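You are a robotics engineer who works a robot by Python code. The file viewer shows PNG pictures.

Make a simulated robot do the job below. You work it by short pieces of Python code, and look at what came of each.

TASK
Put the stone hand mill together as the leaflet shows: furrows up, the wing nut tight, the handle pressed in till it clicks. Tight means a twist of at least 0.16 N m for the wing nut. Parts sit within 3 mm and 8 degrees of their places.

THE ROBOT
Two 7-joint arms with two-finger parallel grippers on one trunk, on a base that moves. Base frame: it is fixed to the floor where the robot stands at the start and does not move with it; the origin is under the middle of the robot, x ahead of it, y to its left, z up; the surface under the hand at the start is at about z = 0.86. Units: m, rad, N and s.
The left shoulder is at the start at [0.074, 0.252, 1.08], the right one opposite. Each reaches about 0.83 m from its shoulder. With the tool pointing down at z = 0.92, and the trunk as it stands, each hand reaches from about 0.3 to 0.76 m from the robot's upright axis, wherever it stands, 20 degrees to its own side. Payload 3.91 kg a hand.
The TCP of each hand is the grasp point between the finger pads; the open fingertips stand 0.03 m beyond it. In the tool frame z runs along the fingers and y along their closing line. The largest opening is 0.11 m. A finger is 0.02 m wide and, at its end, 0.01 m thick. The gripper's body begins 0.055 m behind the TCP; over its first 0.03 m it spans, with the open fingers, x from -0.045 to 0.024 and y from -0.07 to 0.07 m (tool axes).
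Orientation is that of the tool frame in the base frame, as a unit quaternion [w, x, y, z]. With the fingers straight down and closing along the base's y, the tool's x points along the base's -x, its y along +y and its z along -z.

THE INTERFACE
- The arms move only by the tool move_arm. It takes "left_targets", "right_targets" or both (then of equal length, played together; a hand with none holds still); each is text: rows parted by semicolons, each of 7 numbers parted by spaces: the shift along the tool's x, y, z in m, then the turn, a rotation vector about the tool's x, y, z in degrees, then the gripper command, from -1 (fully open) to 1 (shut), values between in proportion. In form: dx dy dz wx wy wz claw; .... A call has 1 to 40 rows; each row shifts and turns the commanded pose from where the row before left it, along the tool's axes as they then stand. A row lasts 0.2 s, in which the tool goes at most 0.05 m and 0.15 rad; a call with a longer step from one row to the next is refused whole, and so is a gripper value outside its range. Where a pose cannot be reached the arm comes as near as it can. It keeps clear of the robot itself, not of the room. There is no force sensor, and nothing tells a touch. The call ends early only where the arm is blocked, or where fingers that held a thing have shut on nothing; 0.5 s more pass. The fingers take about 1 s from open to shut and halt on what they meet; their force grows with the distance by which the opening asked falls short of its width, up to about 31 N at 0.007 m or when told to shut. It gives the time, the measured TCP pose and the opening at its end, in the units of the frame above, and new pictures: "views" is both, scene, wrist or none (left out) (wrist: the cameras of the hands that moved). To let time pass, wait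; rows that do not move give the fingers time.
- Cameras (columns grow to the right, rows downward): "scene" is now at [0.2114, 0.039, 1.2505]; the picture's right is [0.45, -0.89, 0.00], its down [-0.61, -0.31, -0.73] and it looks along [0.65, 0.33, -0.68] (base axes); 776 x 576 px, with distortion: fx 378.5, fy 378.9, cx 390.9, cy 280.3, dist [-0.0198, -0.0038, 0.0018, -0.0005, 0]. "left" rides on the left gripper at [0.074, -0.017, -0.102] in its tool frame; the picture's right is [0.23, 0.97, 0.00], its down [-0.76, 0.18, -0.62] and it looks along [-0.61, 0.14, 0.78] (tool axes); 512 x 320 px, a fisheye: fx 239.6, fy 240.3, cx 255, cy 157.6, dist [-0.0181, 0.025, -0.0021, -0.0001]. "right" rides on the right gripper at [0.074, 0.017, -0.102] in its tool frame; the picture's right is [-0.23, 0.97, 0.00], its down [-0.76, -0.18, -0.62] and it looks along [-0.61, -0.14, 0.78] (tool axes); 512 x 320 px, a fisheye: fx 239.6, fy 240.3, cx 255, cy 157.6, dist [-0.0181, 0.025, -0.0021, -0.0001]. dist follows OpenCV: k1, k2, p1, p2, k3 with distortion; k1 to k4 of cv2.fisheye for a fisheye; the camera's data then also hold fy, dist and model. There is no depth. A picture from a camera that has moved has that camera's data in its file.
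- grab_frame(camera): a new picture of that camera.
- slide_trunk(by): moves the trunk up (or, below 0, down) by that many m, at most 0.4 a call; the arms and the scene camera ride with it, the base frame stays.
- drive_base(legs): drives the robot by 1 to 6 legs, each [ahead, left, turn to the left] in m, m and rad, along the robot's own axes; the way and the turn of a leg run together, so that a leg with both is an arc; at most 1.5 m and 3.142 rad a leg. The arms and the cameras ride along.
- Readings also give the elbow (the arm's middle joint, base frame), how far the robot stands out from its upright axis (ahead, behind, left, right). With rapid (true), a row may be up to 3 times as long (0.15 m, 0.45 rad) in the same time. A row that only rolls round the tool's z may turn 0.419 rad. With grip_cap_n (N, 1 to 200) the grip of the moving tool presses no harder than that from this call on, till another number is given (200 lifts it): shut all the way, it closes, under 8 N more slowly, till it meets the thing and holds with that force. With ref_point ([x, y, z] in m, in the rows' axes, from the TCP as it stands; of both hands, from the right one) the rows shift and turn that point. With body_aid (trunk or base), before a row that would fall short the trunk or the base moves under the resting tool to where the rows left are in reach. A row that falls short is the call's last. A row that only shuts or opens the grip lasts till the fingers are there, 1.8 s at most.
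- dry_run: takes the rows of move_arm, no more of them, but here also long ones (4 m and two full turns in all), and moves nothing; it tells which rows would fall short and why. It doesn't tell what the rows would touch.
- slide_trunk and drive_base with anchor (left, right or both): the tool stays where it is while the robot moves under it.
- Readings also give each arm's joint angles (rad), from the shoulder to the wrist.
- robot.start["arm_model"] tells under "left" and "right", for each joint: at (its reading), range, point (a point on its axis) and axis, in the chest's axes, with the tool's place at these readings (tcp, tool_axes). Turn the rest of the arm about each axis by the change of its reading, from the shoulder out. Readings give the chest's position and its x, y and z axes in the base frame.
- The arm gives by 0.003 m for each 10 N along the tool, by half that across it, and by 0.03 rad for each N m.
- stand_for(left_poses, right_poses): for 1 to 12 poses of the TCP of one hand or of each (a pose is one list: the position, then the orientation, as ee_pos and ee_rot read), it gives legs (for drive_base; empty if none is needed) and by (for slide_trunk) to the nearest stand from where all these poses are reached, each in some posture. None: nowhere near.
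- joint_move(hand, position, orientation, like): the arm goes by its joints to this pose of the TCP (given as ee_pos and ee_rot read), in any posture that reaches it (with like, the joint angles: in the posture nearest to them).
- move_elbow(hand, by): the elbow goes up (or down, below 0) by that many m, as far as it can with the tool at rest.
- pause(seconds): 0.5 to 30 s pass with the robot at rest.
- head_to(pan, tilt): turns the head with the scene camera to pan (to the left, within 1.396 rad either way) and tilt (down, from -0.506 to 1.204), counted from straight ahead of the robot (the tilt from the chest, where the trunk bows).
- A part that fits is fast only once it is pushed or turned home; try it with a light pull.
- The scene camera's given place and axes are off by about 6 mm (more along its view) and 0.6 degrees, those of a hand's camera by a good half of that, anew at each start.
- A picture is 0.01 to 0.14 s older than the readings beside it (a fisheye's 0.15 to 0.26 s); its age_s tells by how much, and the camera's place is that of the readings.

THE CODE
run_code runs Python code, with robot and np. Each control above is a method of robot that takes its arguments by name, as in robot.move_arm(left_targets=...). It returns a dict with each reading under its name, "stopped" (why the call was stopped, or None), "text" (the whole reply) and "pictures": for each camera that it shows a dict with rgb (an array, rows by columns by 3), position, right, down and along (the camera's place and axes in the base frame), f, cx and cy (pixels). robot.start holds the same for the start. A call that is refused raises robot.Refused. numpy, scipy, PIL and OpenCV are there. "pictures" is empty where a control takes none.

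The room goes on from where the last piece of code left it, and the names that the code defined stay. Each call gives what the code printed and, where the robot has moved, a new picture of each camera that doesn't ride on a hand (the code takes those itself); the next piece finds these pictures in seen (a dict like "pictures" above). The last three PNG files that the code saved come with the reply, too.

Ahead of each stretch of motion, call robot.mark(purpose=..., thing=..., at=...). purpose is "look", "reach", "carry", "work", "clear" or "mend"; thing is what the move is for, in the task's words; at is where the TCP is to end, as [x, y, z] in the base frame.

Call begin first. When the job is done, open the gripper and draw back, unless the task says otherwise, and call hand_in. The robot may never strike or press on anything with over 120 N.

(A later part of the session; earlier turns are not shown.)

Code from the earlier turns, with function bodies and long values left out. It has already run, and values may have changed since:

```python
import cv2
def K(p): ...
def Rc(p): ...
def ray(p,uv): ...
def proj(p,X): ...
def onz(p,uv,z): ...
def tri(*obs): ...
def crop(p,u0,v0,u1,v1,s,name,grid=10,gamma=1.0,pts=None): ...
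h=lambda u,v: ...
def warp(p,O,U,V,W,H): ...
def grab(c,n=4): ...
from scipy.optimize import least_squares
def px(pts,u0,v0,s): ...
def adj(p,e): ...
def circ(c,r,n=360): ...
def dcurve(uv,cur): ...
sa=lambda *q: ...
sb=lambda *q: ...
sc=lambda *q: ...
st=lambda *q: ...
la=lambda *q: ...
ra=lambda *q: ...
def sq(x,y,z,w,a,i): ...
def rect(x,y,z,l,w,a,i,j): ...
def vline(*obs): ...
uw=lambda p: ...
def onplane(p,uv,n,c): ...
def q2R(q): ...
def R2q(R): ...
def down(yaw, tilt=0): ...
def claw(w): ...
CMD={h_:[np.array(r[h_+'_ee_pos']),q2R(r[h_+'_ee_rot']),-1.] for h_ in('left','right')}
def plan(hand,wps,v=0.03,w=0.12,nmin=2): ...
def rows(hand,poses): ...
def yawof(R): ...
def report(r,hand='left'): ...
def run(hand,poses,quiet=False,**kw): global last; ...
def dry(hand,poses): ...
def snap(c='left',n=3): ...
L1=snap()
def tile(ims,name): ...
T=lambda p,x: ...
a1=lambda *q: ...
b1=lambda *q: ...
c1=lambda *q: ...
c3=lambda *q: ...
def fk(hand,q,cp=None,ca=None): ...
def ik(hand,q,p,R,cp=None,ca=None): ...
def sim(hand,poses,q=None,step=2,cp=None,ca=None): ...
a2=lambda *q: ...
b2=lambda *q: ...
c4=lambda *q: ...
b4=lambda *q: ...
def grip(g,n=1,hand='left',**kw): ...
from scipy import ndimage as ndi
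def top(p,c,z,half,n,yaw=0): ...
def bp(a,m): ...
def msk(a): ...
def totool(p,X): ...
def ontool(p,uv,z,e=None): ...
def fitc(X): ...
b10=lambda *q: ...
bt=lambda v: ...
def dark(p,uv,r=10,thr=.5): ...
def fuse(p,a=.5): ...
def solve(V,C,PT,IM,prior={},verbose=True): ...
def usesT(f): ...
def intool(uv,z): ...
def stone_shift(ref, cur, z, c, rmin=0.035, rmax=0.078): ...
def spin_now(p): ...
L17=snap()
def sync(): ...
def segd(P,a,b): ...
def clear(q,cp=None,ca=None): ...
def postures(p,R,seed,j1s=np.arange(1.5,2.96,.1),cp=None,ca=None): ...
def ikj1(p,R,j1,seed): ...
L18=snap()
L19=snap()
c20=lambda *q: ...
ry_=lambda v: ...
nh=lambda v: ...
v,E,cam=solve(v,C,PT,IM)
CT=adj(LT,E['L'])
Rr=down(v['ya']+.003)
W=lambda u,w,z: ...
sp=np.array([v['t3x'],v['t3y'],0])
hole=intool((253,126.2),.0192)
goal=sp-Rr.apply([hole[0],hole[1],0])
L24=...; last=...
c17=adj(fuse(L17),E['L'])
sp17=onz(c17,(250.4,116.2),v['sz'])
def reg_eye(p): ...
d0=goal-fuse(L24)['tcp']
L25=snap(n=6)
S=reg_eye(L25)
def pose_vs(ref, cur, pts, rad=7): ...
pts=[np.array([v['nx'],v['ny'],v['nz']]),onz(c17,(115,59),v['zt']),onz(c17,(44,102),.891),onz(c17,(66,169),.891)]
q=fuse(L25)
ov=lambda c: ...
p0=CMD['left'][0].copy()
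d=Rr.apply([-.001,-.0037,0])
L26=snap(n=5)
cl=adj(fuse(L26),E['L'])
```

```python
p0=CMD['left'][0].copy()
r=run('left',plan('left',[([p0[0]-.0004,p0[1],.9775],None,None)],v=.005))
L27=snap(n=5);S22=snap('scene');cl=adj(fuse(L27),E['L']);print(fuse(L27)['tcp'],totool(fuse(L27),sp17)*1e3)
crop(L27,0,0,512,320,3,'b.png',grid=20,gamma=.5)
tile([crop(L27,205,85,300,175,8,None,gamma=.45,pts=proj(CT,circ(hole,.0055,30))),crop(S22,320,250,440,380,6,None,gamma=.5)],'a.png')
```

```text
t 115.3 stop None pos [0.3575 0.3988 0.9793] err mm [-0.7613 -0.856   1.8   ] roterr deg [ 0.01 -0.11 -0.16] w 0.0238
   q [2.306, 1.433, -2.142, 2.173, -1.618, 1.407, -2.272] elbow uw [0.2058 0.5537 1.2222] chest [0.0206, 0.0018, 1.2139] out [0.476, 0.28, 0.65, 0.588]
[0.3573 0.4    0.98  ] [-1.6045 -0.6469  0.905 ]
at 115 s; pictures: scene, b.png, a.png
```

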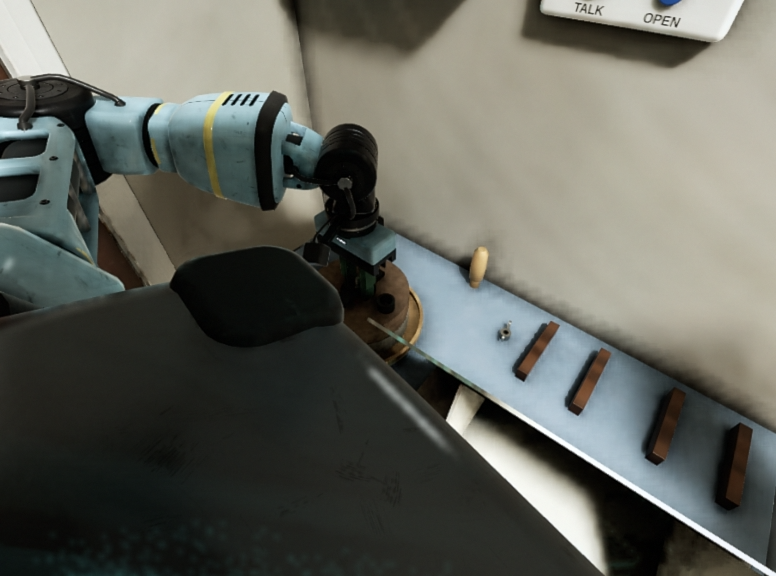

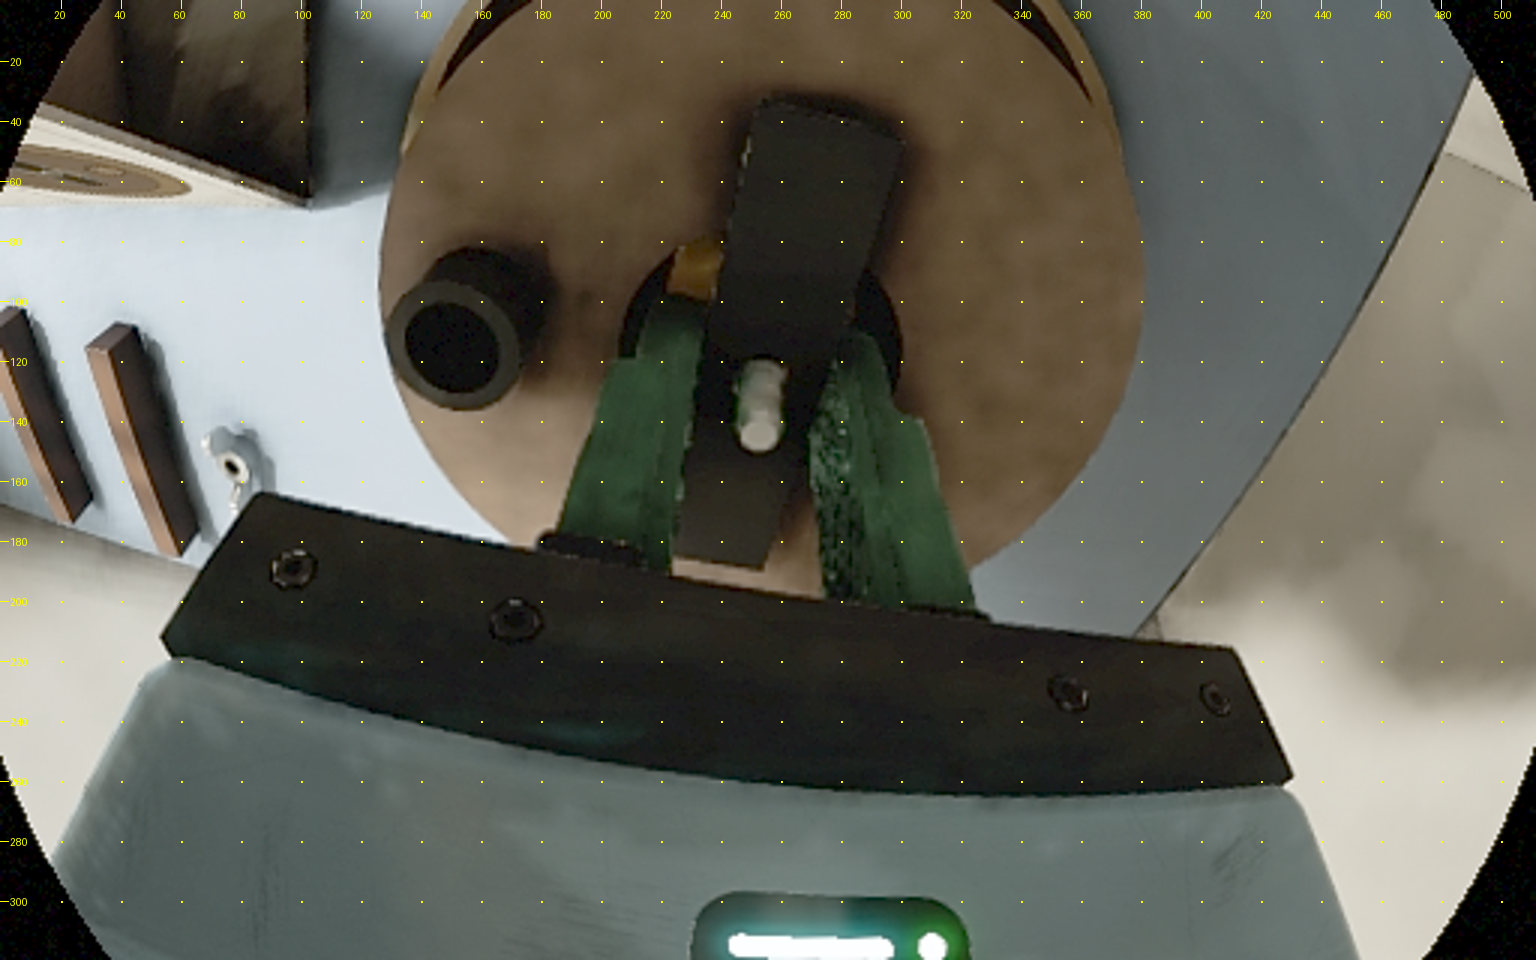

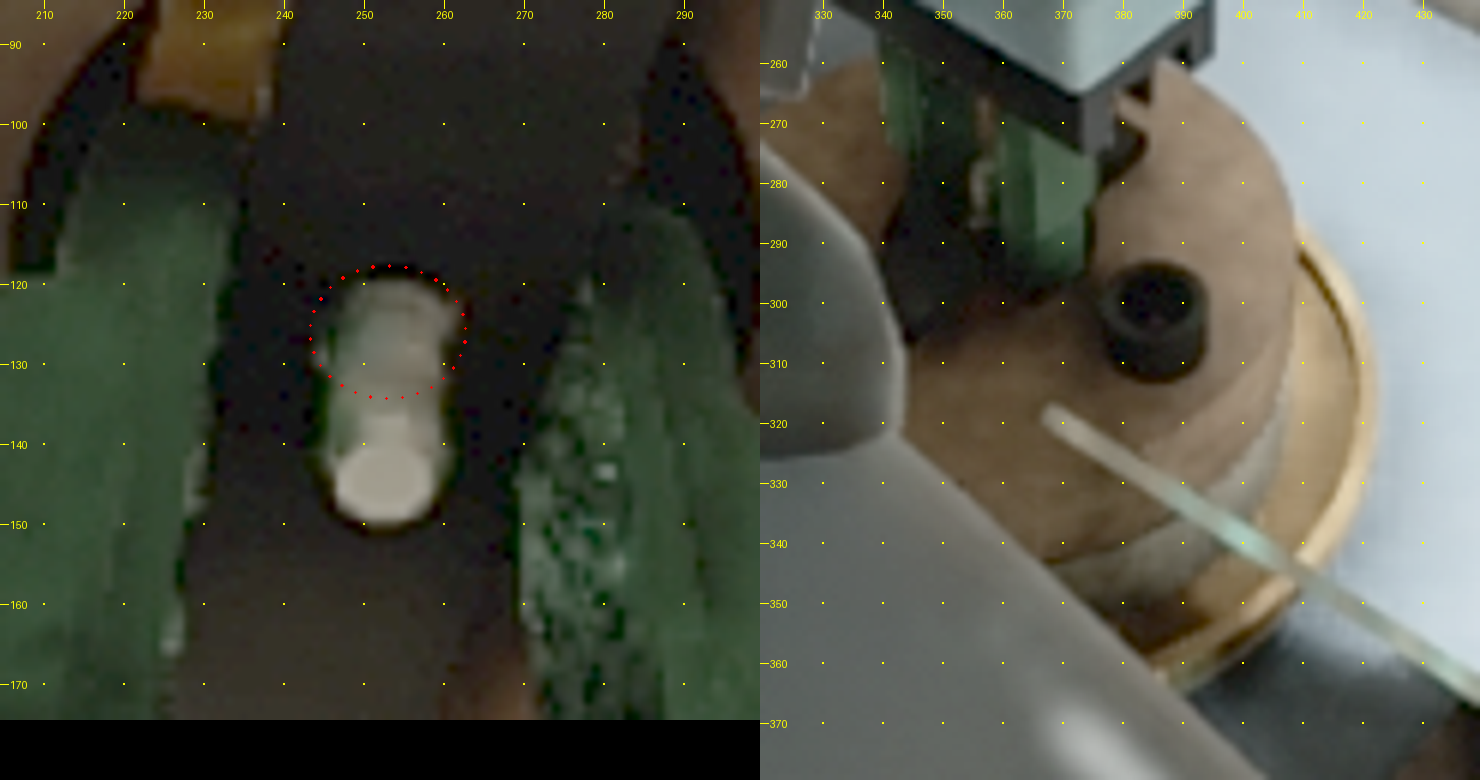

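```python
p0=CMD['left'][0].copy()
robot.mark(purpose='clear',thing='runner stone',at=[p0[0],p0[1],1.022])
r=grip(claw(.0285))
ps=plan('left',[([p0[0],p0[1],1.022],None,None)],v=.012);ps=[(p,R,claw(.036) if p[2]>1.0 else g) for p,R,g in ps]
r=run('left',ps)
L28=snap(n=5)
c18=adj(fuse(L18),E['L']);c19=adj(fuse(L19),E['L']);c1_=adj(fuse(L1),E['L'])
w1,e1=tri((c18,a2((492,263))[0]),(c19,a2((1178,280))[0]),(c1_,(102,89.5)));w2,e2=tri((c18,a2((499,327))[0]),(c19,a2((1157,349))[0]),(c1_,(107.2,112.3)))
na=np.arctan2(*(w2-w1)[1::-1]);print(w1,w2,e1,e2,na)
npos=np.array([v['nx'],v['ny'],0])
ps=plan('left',[(W(.47,.26,1.025),None,None),(npos+W(-.012,.02,.985),down(na),None),(npos+[0,0,.932],None,None)])
q=last['left_joint angles']
for p,R,g in ps+[(npos+[0,0,.901],down(na),0)]:
    q,e=ik('left',q,p,R);print('(%.2f %.3f)'%(q[0],clear(q)[0]),end='')
print(clear(q),dry('left',ps)['text'])
crop(L28,0,0,512,320,3,'b.png',grid=20,gamma=.5)
crop(L28,150,60,290,140,10,'a.png',gamma=.5)
```

```text
t 116.6 stop None pos [0.3586 0.4002 0.9774] err mm [ 0.3387  0.544  -0.1   ] roterr deg [ 0.    0.   -0.16] w 0.0288
   q [2.297, 1.431, -2.143, 2.169, -1.621, 1.4, -2.274] elbow uw [0.204  0.5513 1.22  ] chest [0.0211, 0.0003, 1.214] out [0.475, 0.28, 0.649, 0.589]
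t 118.0 stop None pos [0.3573 0.3983 1.0228] err mm [-0.9613 -1.356   0.8   ] roterr deg [-0.11 -0.01 -0.16] w 0.0358
   q [2.36, 1.447, -2.054, 2.182, -1.536, 1.524, -2.281] elbow uw [0.197  0.5537 1.224 ] chest [0.0211, 0.0003, 1.2139] out [0.475, 0.28, 0.649, 0.589]
[0.5012 0.2133 0.8883] [0.534  0.2241 0.8892] [0.0008, 0.0004, 0.001] [0.0001, 0.0002, 0.0001] 0.3198777906965404
(2.36 0.105)(2.34 0.100)(2.32 0.088)(2.30 0.082)(2.27 0.081)(2.24 0.087)(2.20 0.097)(2.16 0.103)(2.12 0.102)(2.07 0.093)(2.03 0.087)(2.02 0.085)(1.97 0.074)(np.float64(0.07434389930940534), np.float64(0.04510806811028417)) every row is in reach
at 118 s; pictures: scene, b.png, a.png
```

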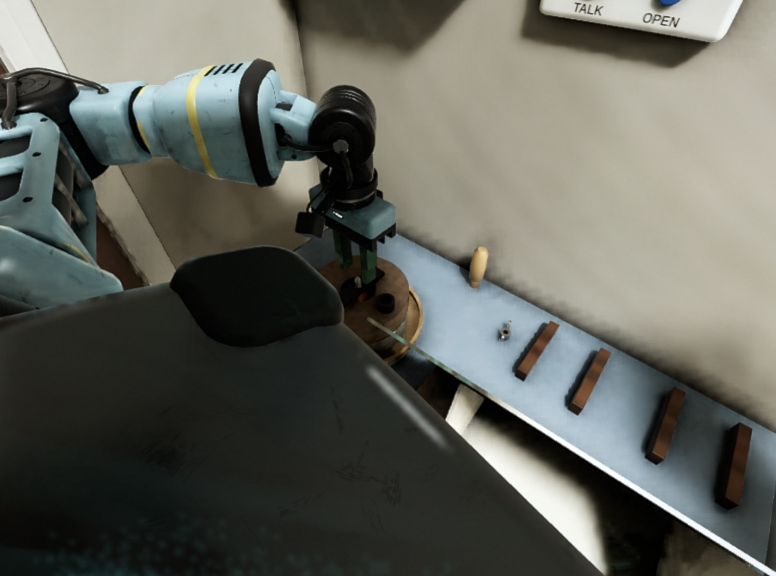

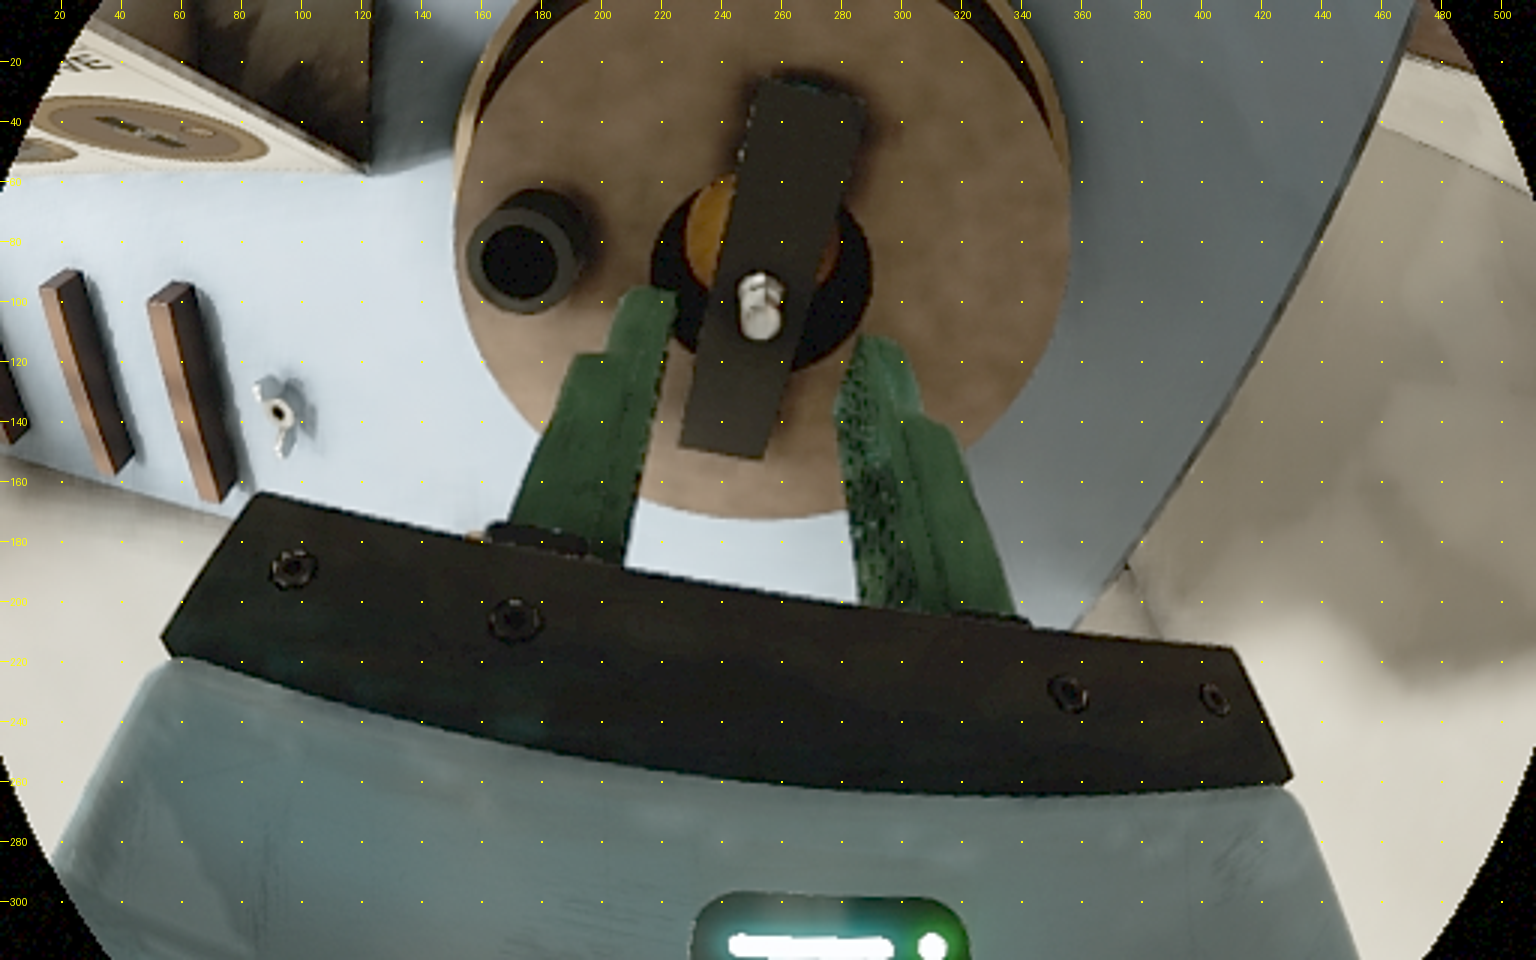

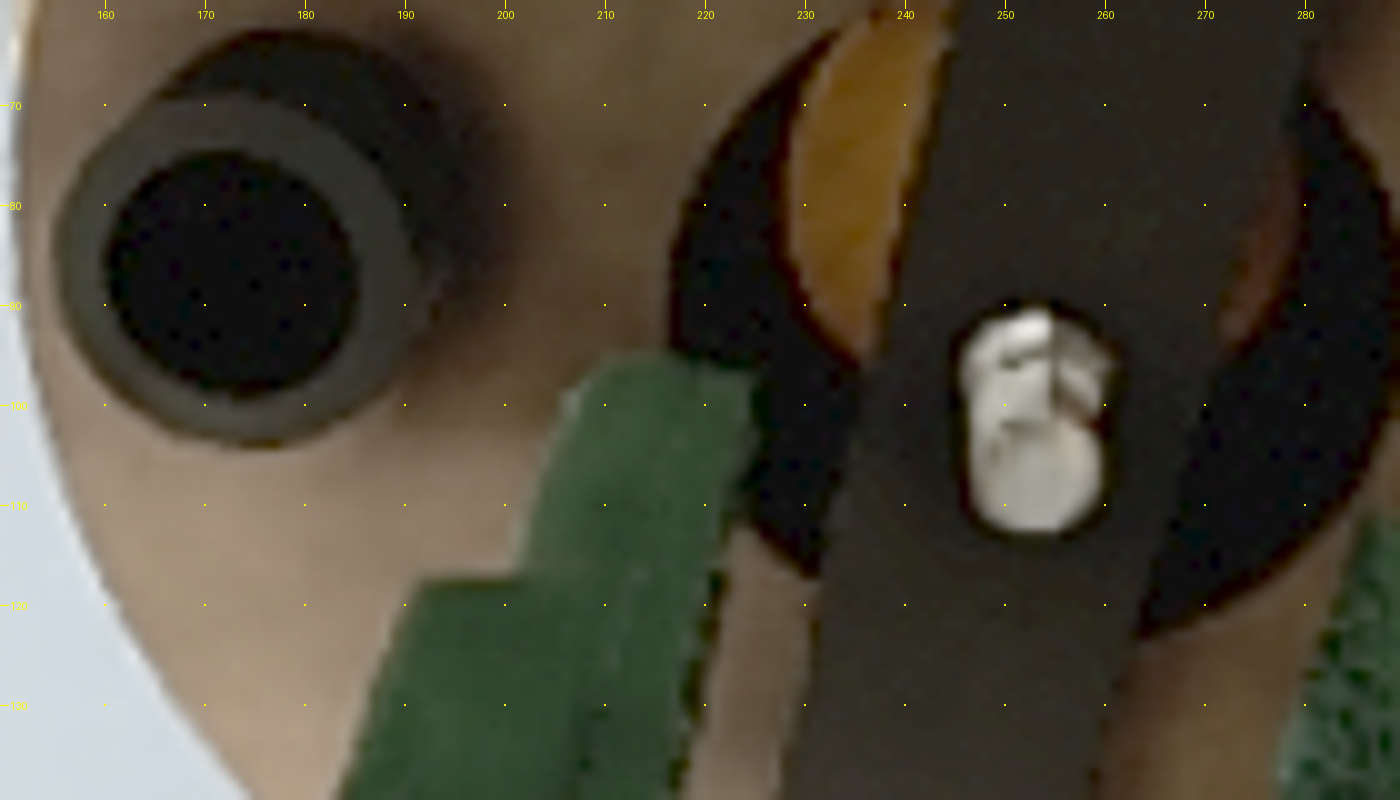

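```python
robot.mark(purpose='reach',thing='wing nut',at=[v['nx'],v['ny'],.901])
r=run('left',ps)
L29=snap(n=4);cl=adj(fuse(L29),E['L'])
d=dark(L29,proj(cl,[v['nx'],v['ny'],v['nz']]),8.5);Xn=onz(cl,d[0],v['nz']);print(d,Xn,totool(fuse(L29),Xn)*1e3)
crop(L29,0,0,512,320,3,'b.png',grid=20,gamma=.8)
crop(L29,210,60,295,145,11,'a.png',gamma=.8,pts=proj(cl,np.r_[circ(Xn,.009,24),[w1,w2]]))
```

```text
t 120.9 stop None pos [0.5167 0.2177 0.9309] err mm [-1.5426 -1.6529 -1.1   ] roterr deg [ 0.09  0.13 -0.14] w 0.0358
   q [2.03, 0.637, -2.04, 1.611, -1.463, 1.185, -1.897] elbow uw [0.389  0.3676 1.2356] chest [0.0213, 0.0004, 1.215] out [0.57, 0.28, 0.508, 0.589]
(array([252.5555, 103.9871]), np.float64(6.002168596819987)) [0.5178 0.2191 0.8808] [-1.2397  0.3182 50.4944]
at 121 s; pictures: scene, b.png, a.png
```

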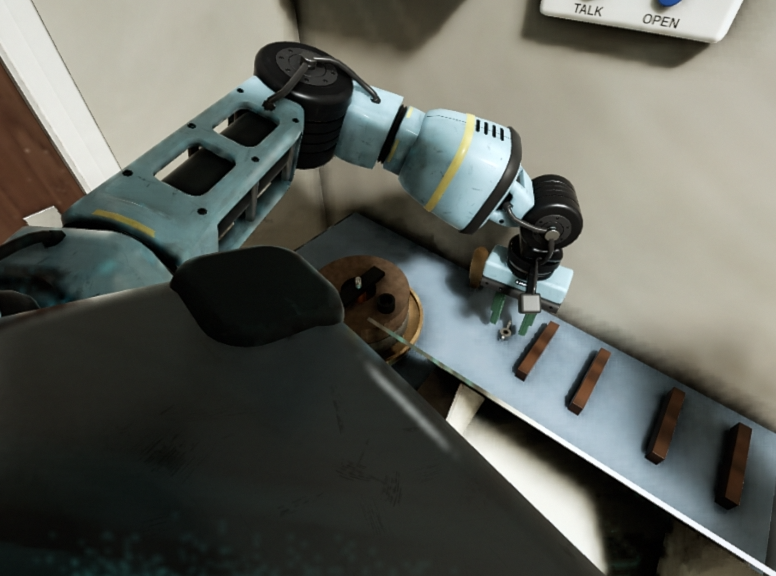

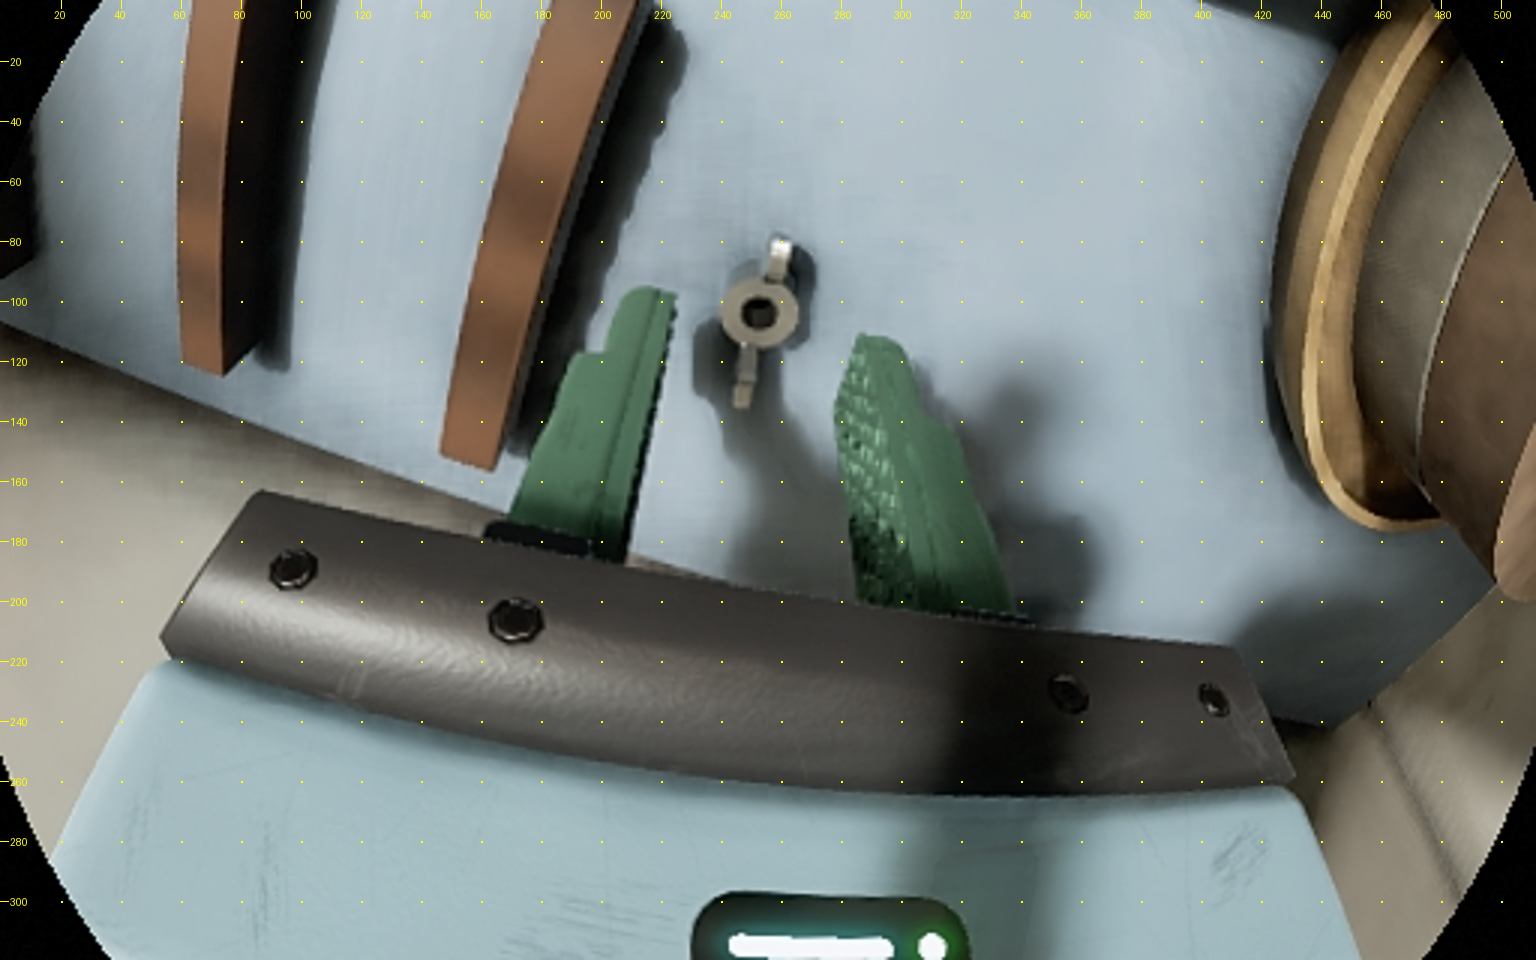

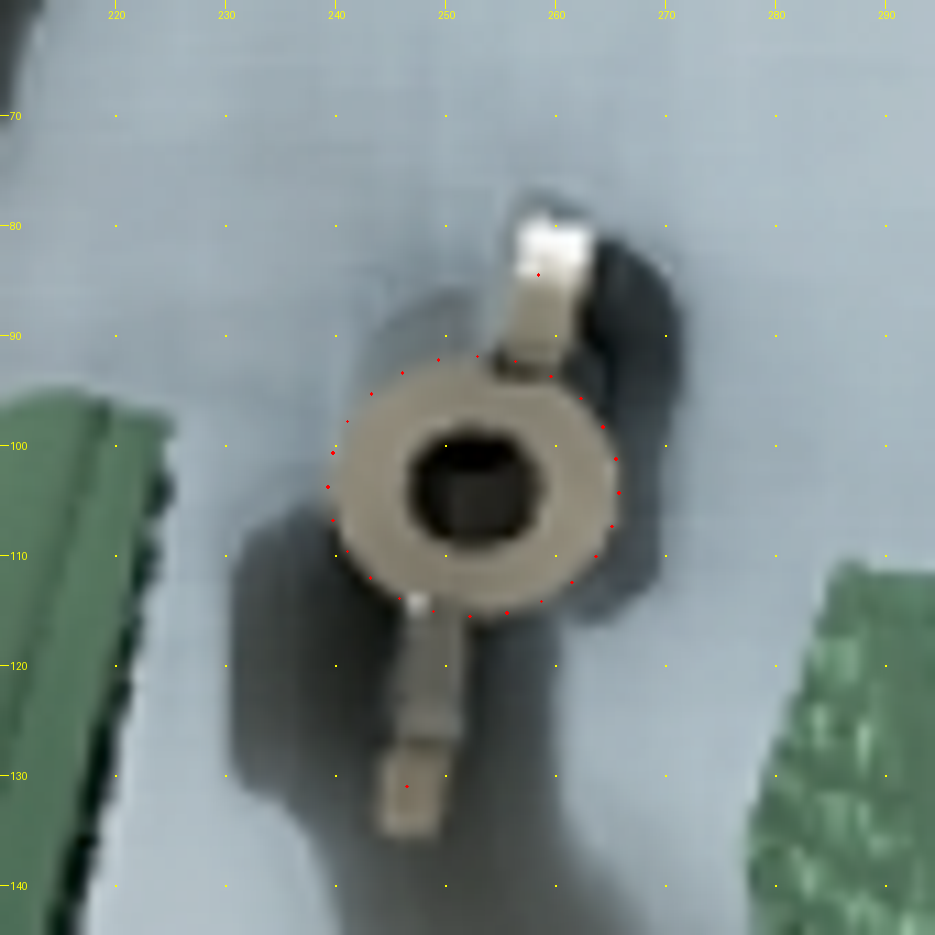

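```python
p0=CMD['left'][0].copy();Rn=CMD['left'][1];dd=Rn.apply([-.001,.0003,0])
r=run('left',plan('left',[(p0+dd+[0,0,-.0305],None,None)],v=.009))
r=grip(1,grip_cap_n=24)
L30=snap(n=4);cl=adj(fuse(L30),E['L']);zn=fuse(L30)['tcp'][2]-v['nz']
d30=dark(L30,proj(cl,Xn),10.5);nt=intool(d30[0],zn);print(d30,nt*1e3)
crop(L30,205,75,300,170,10,'a.png',gamma=.7,pts=proj(CT,np.r_[circ(nt,.009,24),circ(nt+[0,0,.0115],.009,24)]))
```

```text
t 122.3 stop None pos [0.5188 0.2192 0.9027] err mm [-0.2975 -0.7521  1.2   ] roterr deg [ 0.09  0.13 -0.14] w 0.0358
   q [1.972, 0.623, -2.051, 1.574, -1.494, 1.141, -1.906] elbow uw [0.391  0.3683 1.2165] chest [0.0213, 0.0003, 1.215] out [0.572, 0.28, 0.504, 0.589]
t 123.6 stop None pos [0.5186 0.2191 0.9026] err mm [-0.4975 -0.8521  1.1   ] roterr deg [-0.02  0.11 -0.14] w 0.0168
   q [1.972, 0.623, -2.051, 1.576, -1.496, 1.141, -1.904] elbow uw [0.391  0.3683 1.2165] chest [0.0213, 0.0003, 1.215] out [0.572, 0.28, 0.504, 0.589]
(array([251.3653, 123.427 ]), np.float64(7.7604783204155465)) [ 0.2727 -0.595  21.4885]
at 124 s; pictures: scene, a.png
```

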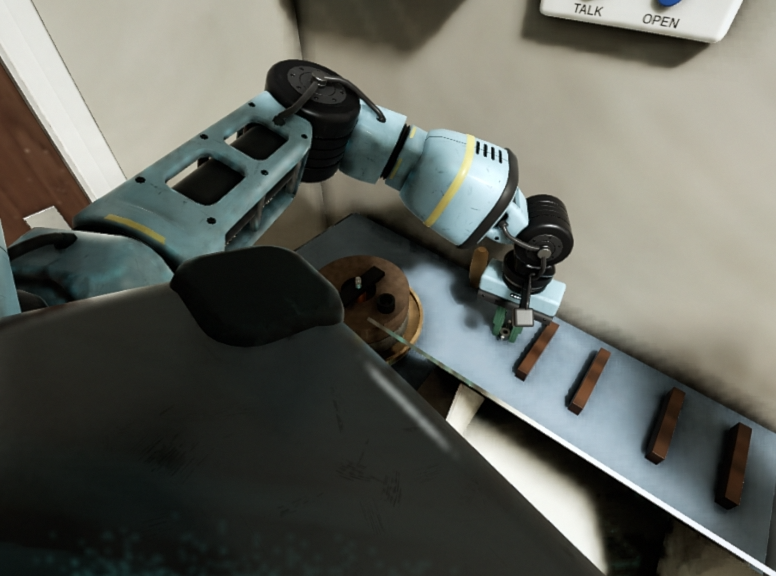

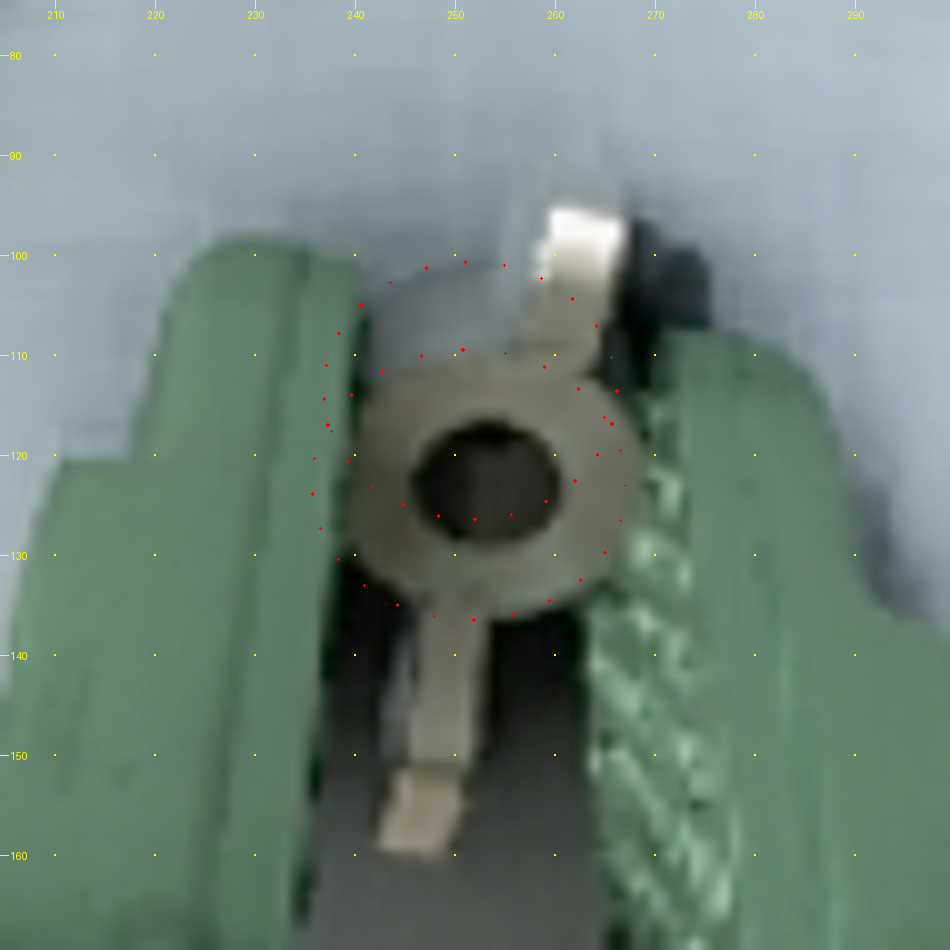

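```python
nt=intool((253.2,122.8),.022);print(nt)
c28=adj(fuse(L28),E['L']);sp28=onz(c28,(253.0,108.0),v['sz']);print(sp28,sp17,sp)
spx=(sp28+sp17)/2;spx[2]=0
p0=CMD['left'][0].copy()
ps=plan('left',[(p0+W(-.006,0,.06),None,None),(W(.485,.215,1.025),None,None),(spx+[0,0,1.022],None,None)],v=.019)
psi=na;out=[]
for i,(p,R,g) in enumerate(ps):
    psi+=0 if p[2]<.92 else .145;out.append((p,down(psi),g))
PSI0=5.25;n=int(np.ceil((PSI0-psi)/.38))
out+=[(ps[-1][0],down(a),1) for a in np.linspace(psi,PSI0,n+1)[1:]]
q=last['left_joint angles'];cm=[]
for p,R,g in out:
    q,e=ik('left',q,p,R);cm.append(clear(q))
t=dry('left',out)['text'];print(len(out),np.min(cm,0),q,t)
if t=='every row is in reach' and np.min(cm)>.02:
    robot.mark(purpose='carry',thing='wing nut',at=[spx[0],spx[1],1.01])
    r=run('left',out);psi=PSI0;print(r['left joints allow a turn about the tool\'s z of'])
    L31=snap(n=4);S23=snap('scene');cl=adj(fuse(L31),E['L'])
    crop(L31,0,0,512,320,3,'b.png',grid=20,gamma=.6)
```

```text
[0.0006 0.0004 0.022 ]
[0.3578 0.3992 0.9791] [0.359  0.3996 0.9791] [0.3581 0.4004 0.    ]
27 [0.0711 0.0322] [ 2.4701  1.4338 -2.1814  2.1778 -1.5289  1.4999  2.8273] every row is in reach
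t 129.5 stop None pos [0.3592 0.3993 1.021 ] err mm [ 0.8177 -0.0953 -1.    ] roterr deg [-0.11 -0.2  -0.29] w 0.0168
   q [2.377, 1.445, -2.077, 2.18, -1.538, 1.515, 2.824] elbow uw [0.2014 0.5538 1.2283] chest [0.0214, 0.0003, 1.2148] out [0.475, 0.28, 0.649, 0.589]
[5.76, -0.175]
at 129 s; pictures: scene, b.png
```

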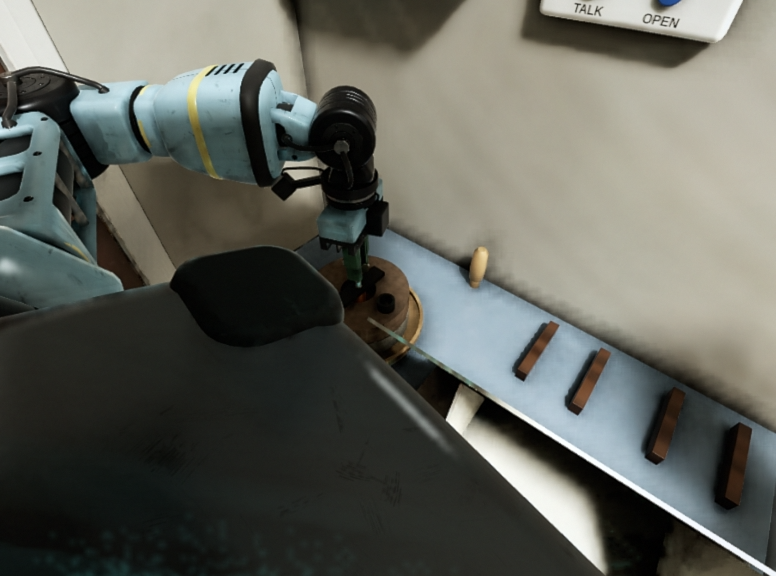

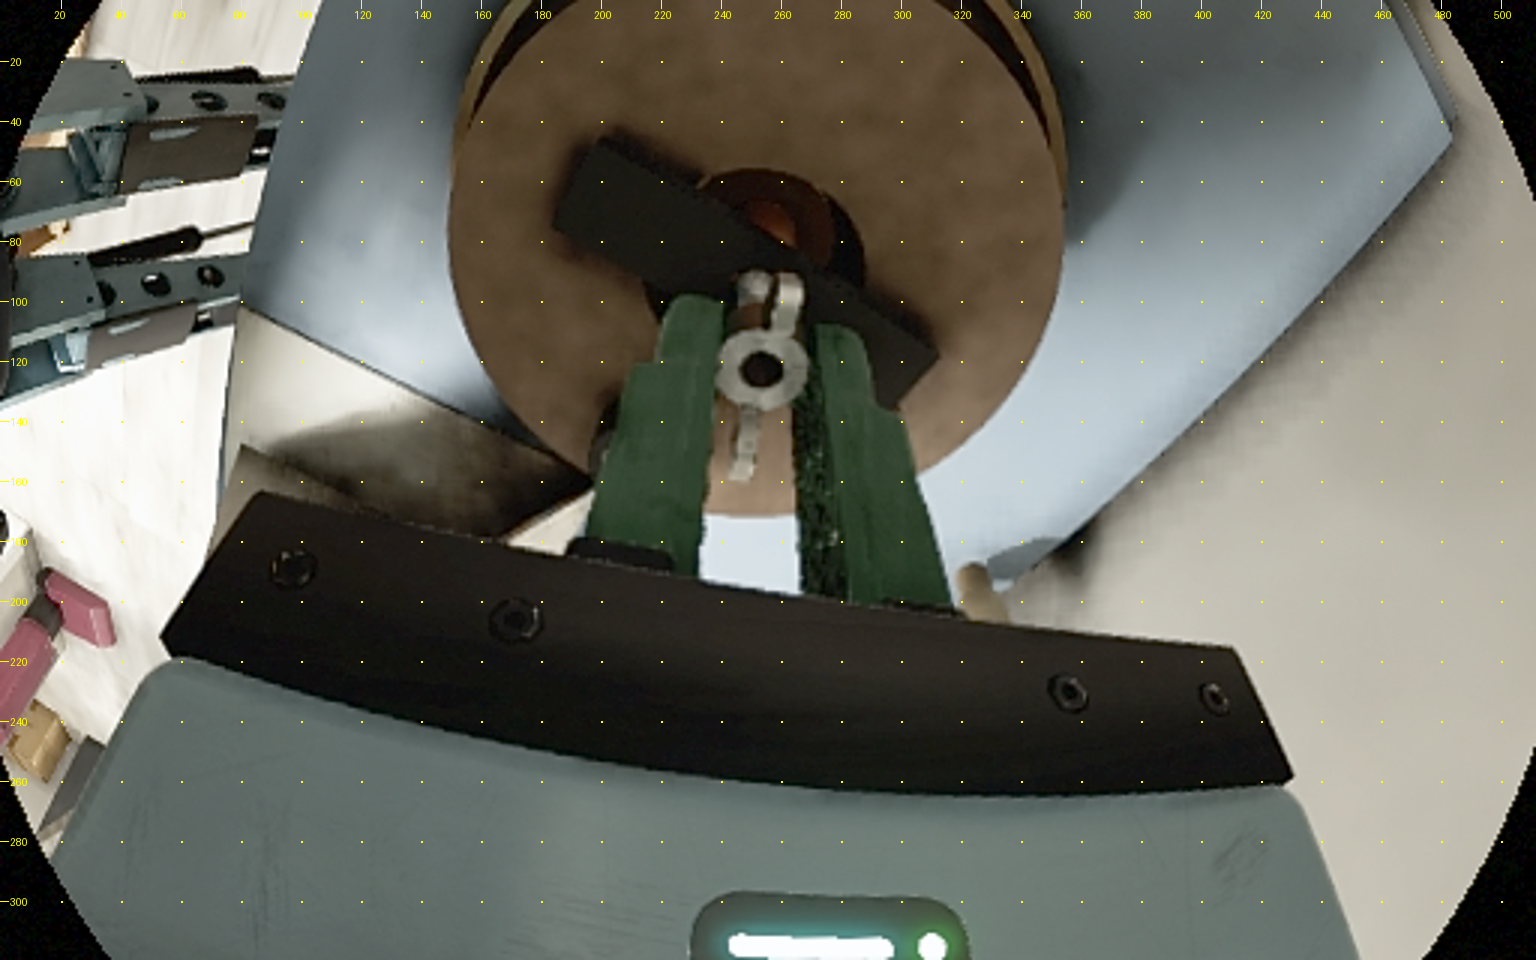

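```python
ZR=bt(v)+(v['rz']-v['rb'])
def rimfit(p,R=None,show=None):
    R=v['rr'] if R is None else R
    q=fuse(p);c=adj(q,E['L']);x=np.array([spx[0],spx[1],ZR]);a=p['rgb'].astype(float);G=a[...,2]
    for it in range(3):
        ang=np.linspace(0,2*np.pi,180,endpoint=False);D=np.stack([np.cos(ang),np.sin(ang),0*ang],1);rs=R+np.linspace(-.005,.005,51)/(1+it*.5)
        uv=proj(c,x+D[:,None]*rs[None,:,None]);S=ndi.map_coordinates(G,[uv[...,1],uv[...,0]],order=1,cval=np.nan)
        Rr_=ndi.map_coordinates(a[...,0],[uv[...,1],uv[...,0]],order=1,cval=np.nan);Gg=ndi.map_coordinates(a[...,1],[uv[...,1],uv[...,0]],order=1,cval=np.nan)
        pts=[]
        for i in range(180):
            if np.isnan(S[i]).any() or not(Rr_[i,0]>1.12*Gg[i,0] and S[i,-1]>Rr_[i,-1]*.9 and S[i,-1]-S[i,0]>30): continue
            g=np.maximum(np.gradient(S[i]),0)**2;k=(g*np.arange(51)).sum()/g.sum();pts.append([np.interp(k,np.arange(51),uv[i,:,j]) for j in(0,1)])
        pts=np.array(pts)
        s=least_squares(lambda y:(np.hypot(*(onz(c,pts,y[2])-y)[:,:2].T)-R)*1e3,x,loss='soft_l1',f_scale=.2,x_scale=.001);x=s.x
    return x,totool(q,x),totool(q,x+[0,0,v['sz']-ZR]),len(pts),np.median(np.abs(s.fun))
for p in (L27,L28,L31):
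    o=rimfit(p);print(o[0],o[1]*1e3,o[2]*1e3,o[3:])
o=rimfit(L28);print('spindle tip L28',intool((253.0,108.0),o[2][2])*1e3);o=rimfit(L27);print('L27',intool((252.4,144.9),o[2][2])*1e3)
o=rimfit(L31)
crop(L31,225,75,285,145,14,'a.png',gamma=.6,pts=proj(CT,np.r_[circ(nt,.0042,24),circ(o[2]+[0,0,.0155],.005,24)]))
```

```text
[0.3576 0.4007 0.9532] [-0.3378  0.629  26.8022] [-0.3628  0.6542  0.7224] (53, np.float64(0.09364401145327272))
[0.3581 0.3996 0.9528] [-0.9253  0.8404 69.5949] [-0.9214  0.8536 43.515 ] (57, np.float64(0.10484593821989685))
[0.3577 0.3974 0.9506] [-0.9943 -1.1411 70.2689] [-1.075  -1.0908 44.1892] (66, np.float64(0.09843665467230284))
spindle tip L28 [-0.7233  0.5306 43.515 ]
L27 [0.1966 0.1382 0.7224]
at 129 s; pictures: a.png
```

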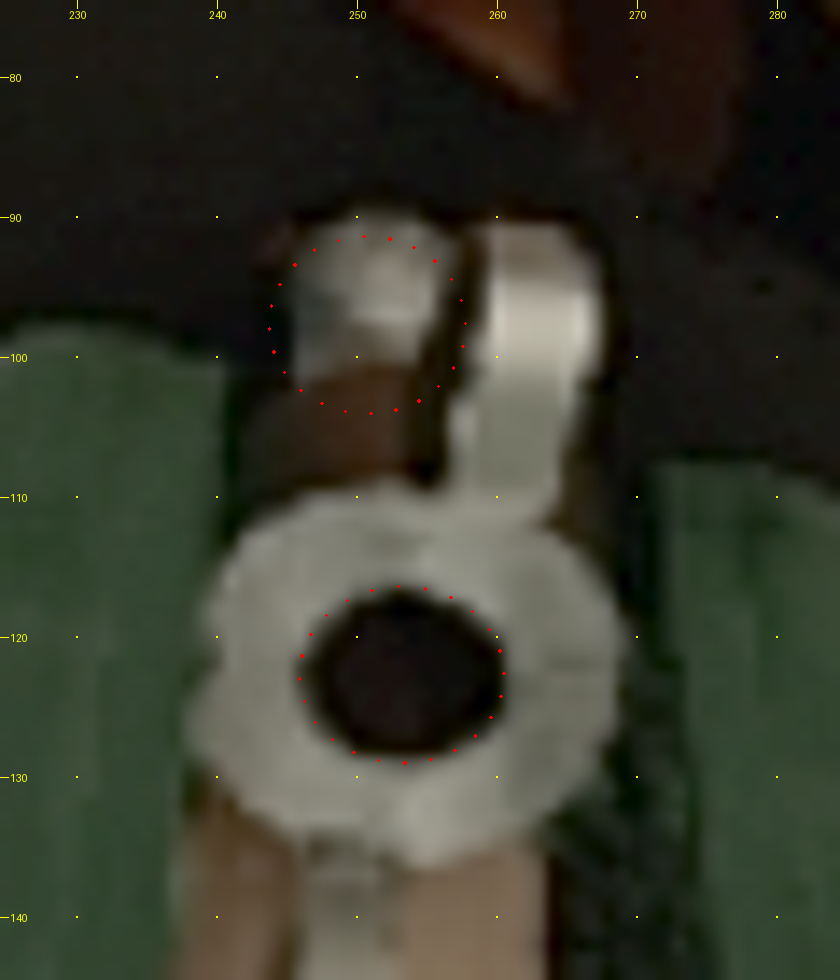

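```python
p0=CMD['left'][0].copy();dd=CMD['left'][1].apply([-.0008,-.0013,0])
r=run('left',plan('left',[(p0+dd+[0,0,-.005],None,None),(p0+dd+[0,0,-.0135],None,None)],v=.0035))
def nutlook(name='a.png'):
    p=snap(n=3);o=rimfit(p);print('tcp z',fuse(p)['tcp'][2].round(4),'cmd z',CMD['left'][0][2].round(4),'mill',o[0],'tip in tool',o[2]*1e3,o[3])
    tile([crop(p,215,80,295,170,9,None,gamma=.6,pts=proj(CT,circ(nt,.0042,24))),crop(p,110,0,400,230,3,None,grid=0,gamma=.6)],name);return p
L32=nutlook()
```

```text
t 130.8 stop None pos [0.3587 0.3972 1.0091] err mm [ 1.0247 -0.8424  0.6   ] roterr deg [-0.07 -0.36  0.12] w 0.0168
   q [2.347, 1.443, -2.087, 2.185, -1.564, 1.484, 2.838] elbow uw [0.1991 0.5549 1.2254] chest [0.0216, 0.0001, 1.2148] out [0.475, 0.28, 0.649, 0.589]
tcp z 1.0095 cmd z 1.0085 mill [0.3581 0.3971 0.9514] tip in tool [-0.4334  0.4472 32.0436] 66
at 131 s; pictures: scene, a.png
```

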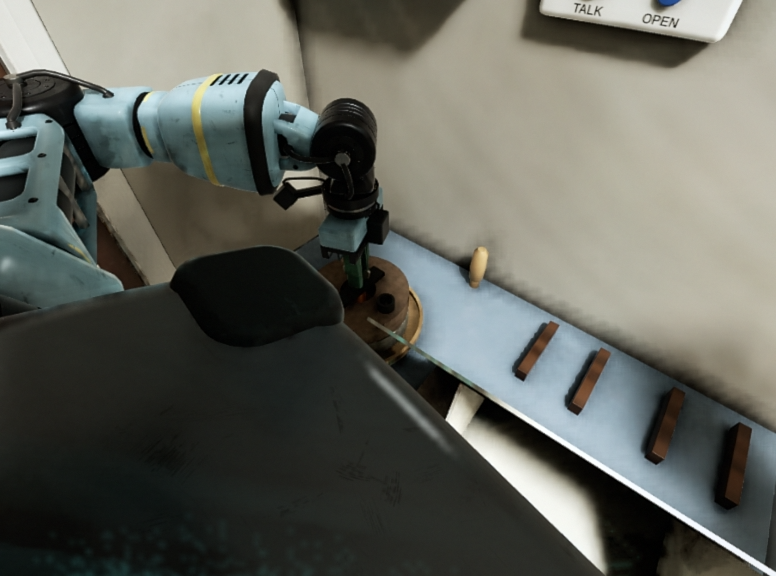

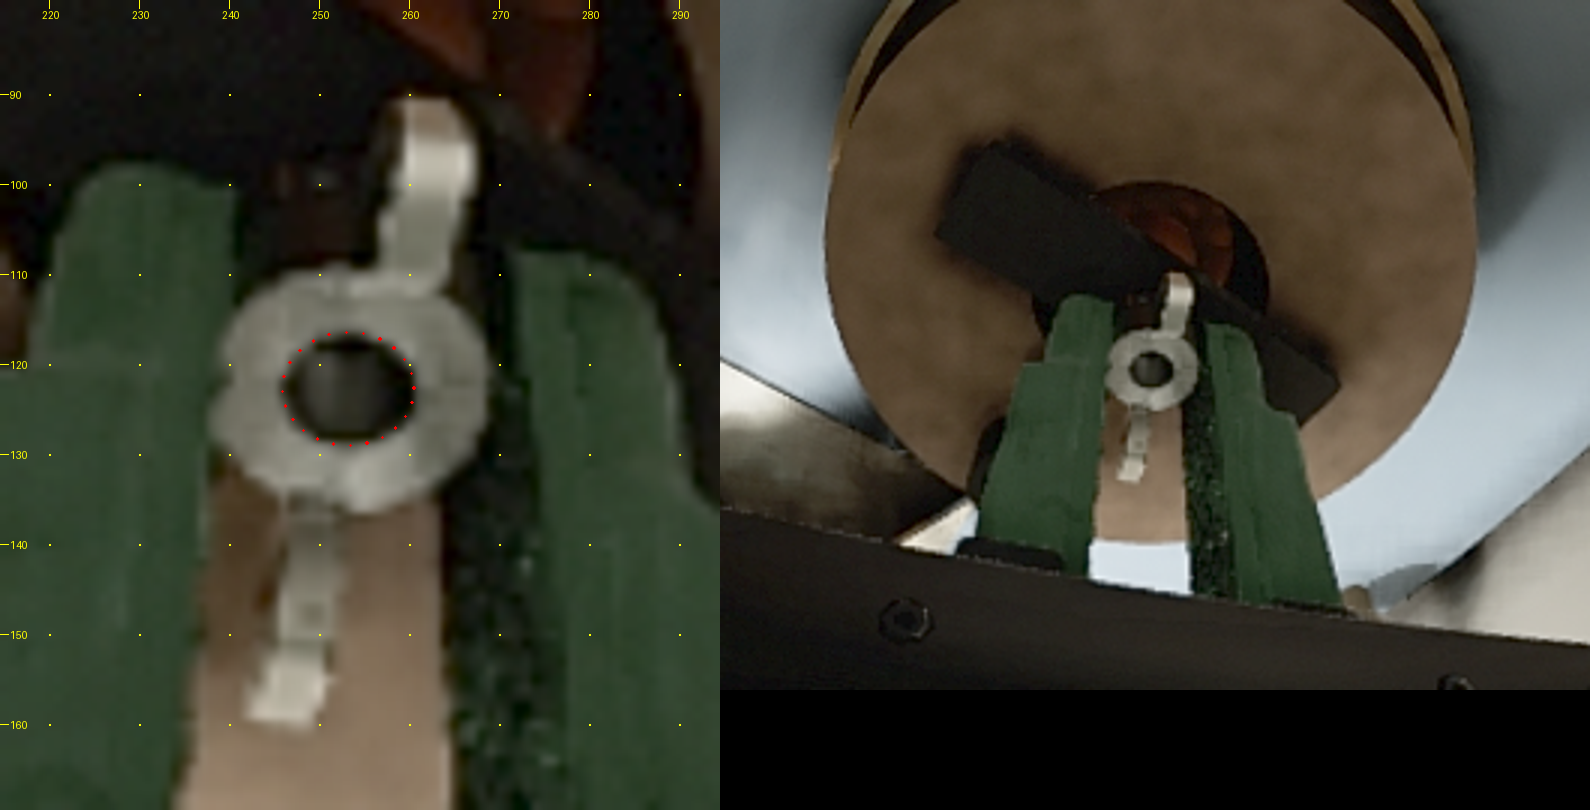

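```python
robot.mark(purpose='work',thing='wing nut',at=[spx[0],spx[1],.997])
p0=CMD['left'][0].copy()
r=run('left',plan('left',[(p0+[0,0,-.003],None,None)],v=.002))
L33=nutlook()
```

```text
t 131.5 stop None pos [0.3584 0.3971 1.0046] err mm [ 0.7247 -0.9424 -0.9   ] roterr deg [-0.07 -0.36  0.12] w 0.0168
   q [2.339, 1.442, -2.093, 2.185, -1.571, 1.473, 2.84] elbow uw [0.2017 0.5544 1.2249] chest [0.0215, 0.0003, 1.2148] out [0.475, 0.28, 0.649, 0.589]
tcp z 1.0052 cmd z 1.0055 mill [0.3574 0.3975 0.9521] tip in tool [ 0.4268  0.3317 27.0209] 68
at 131 s; pictures: scene, a.png
```

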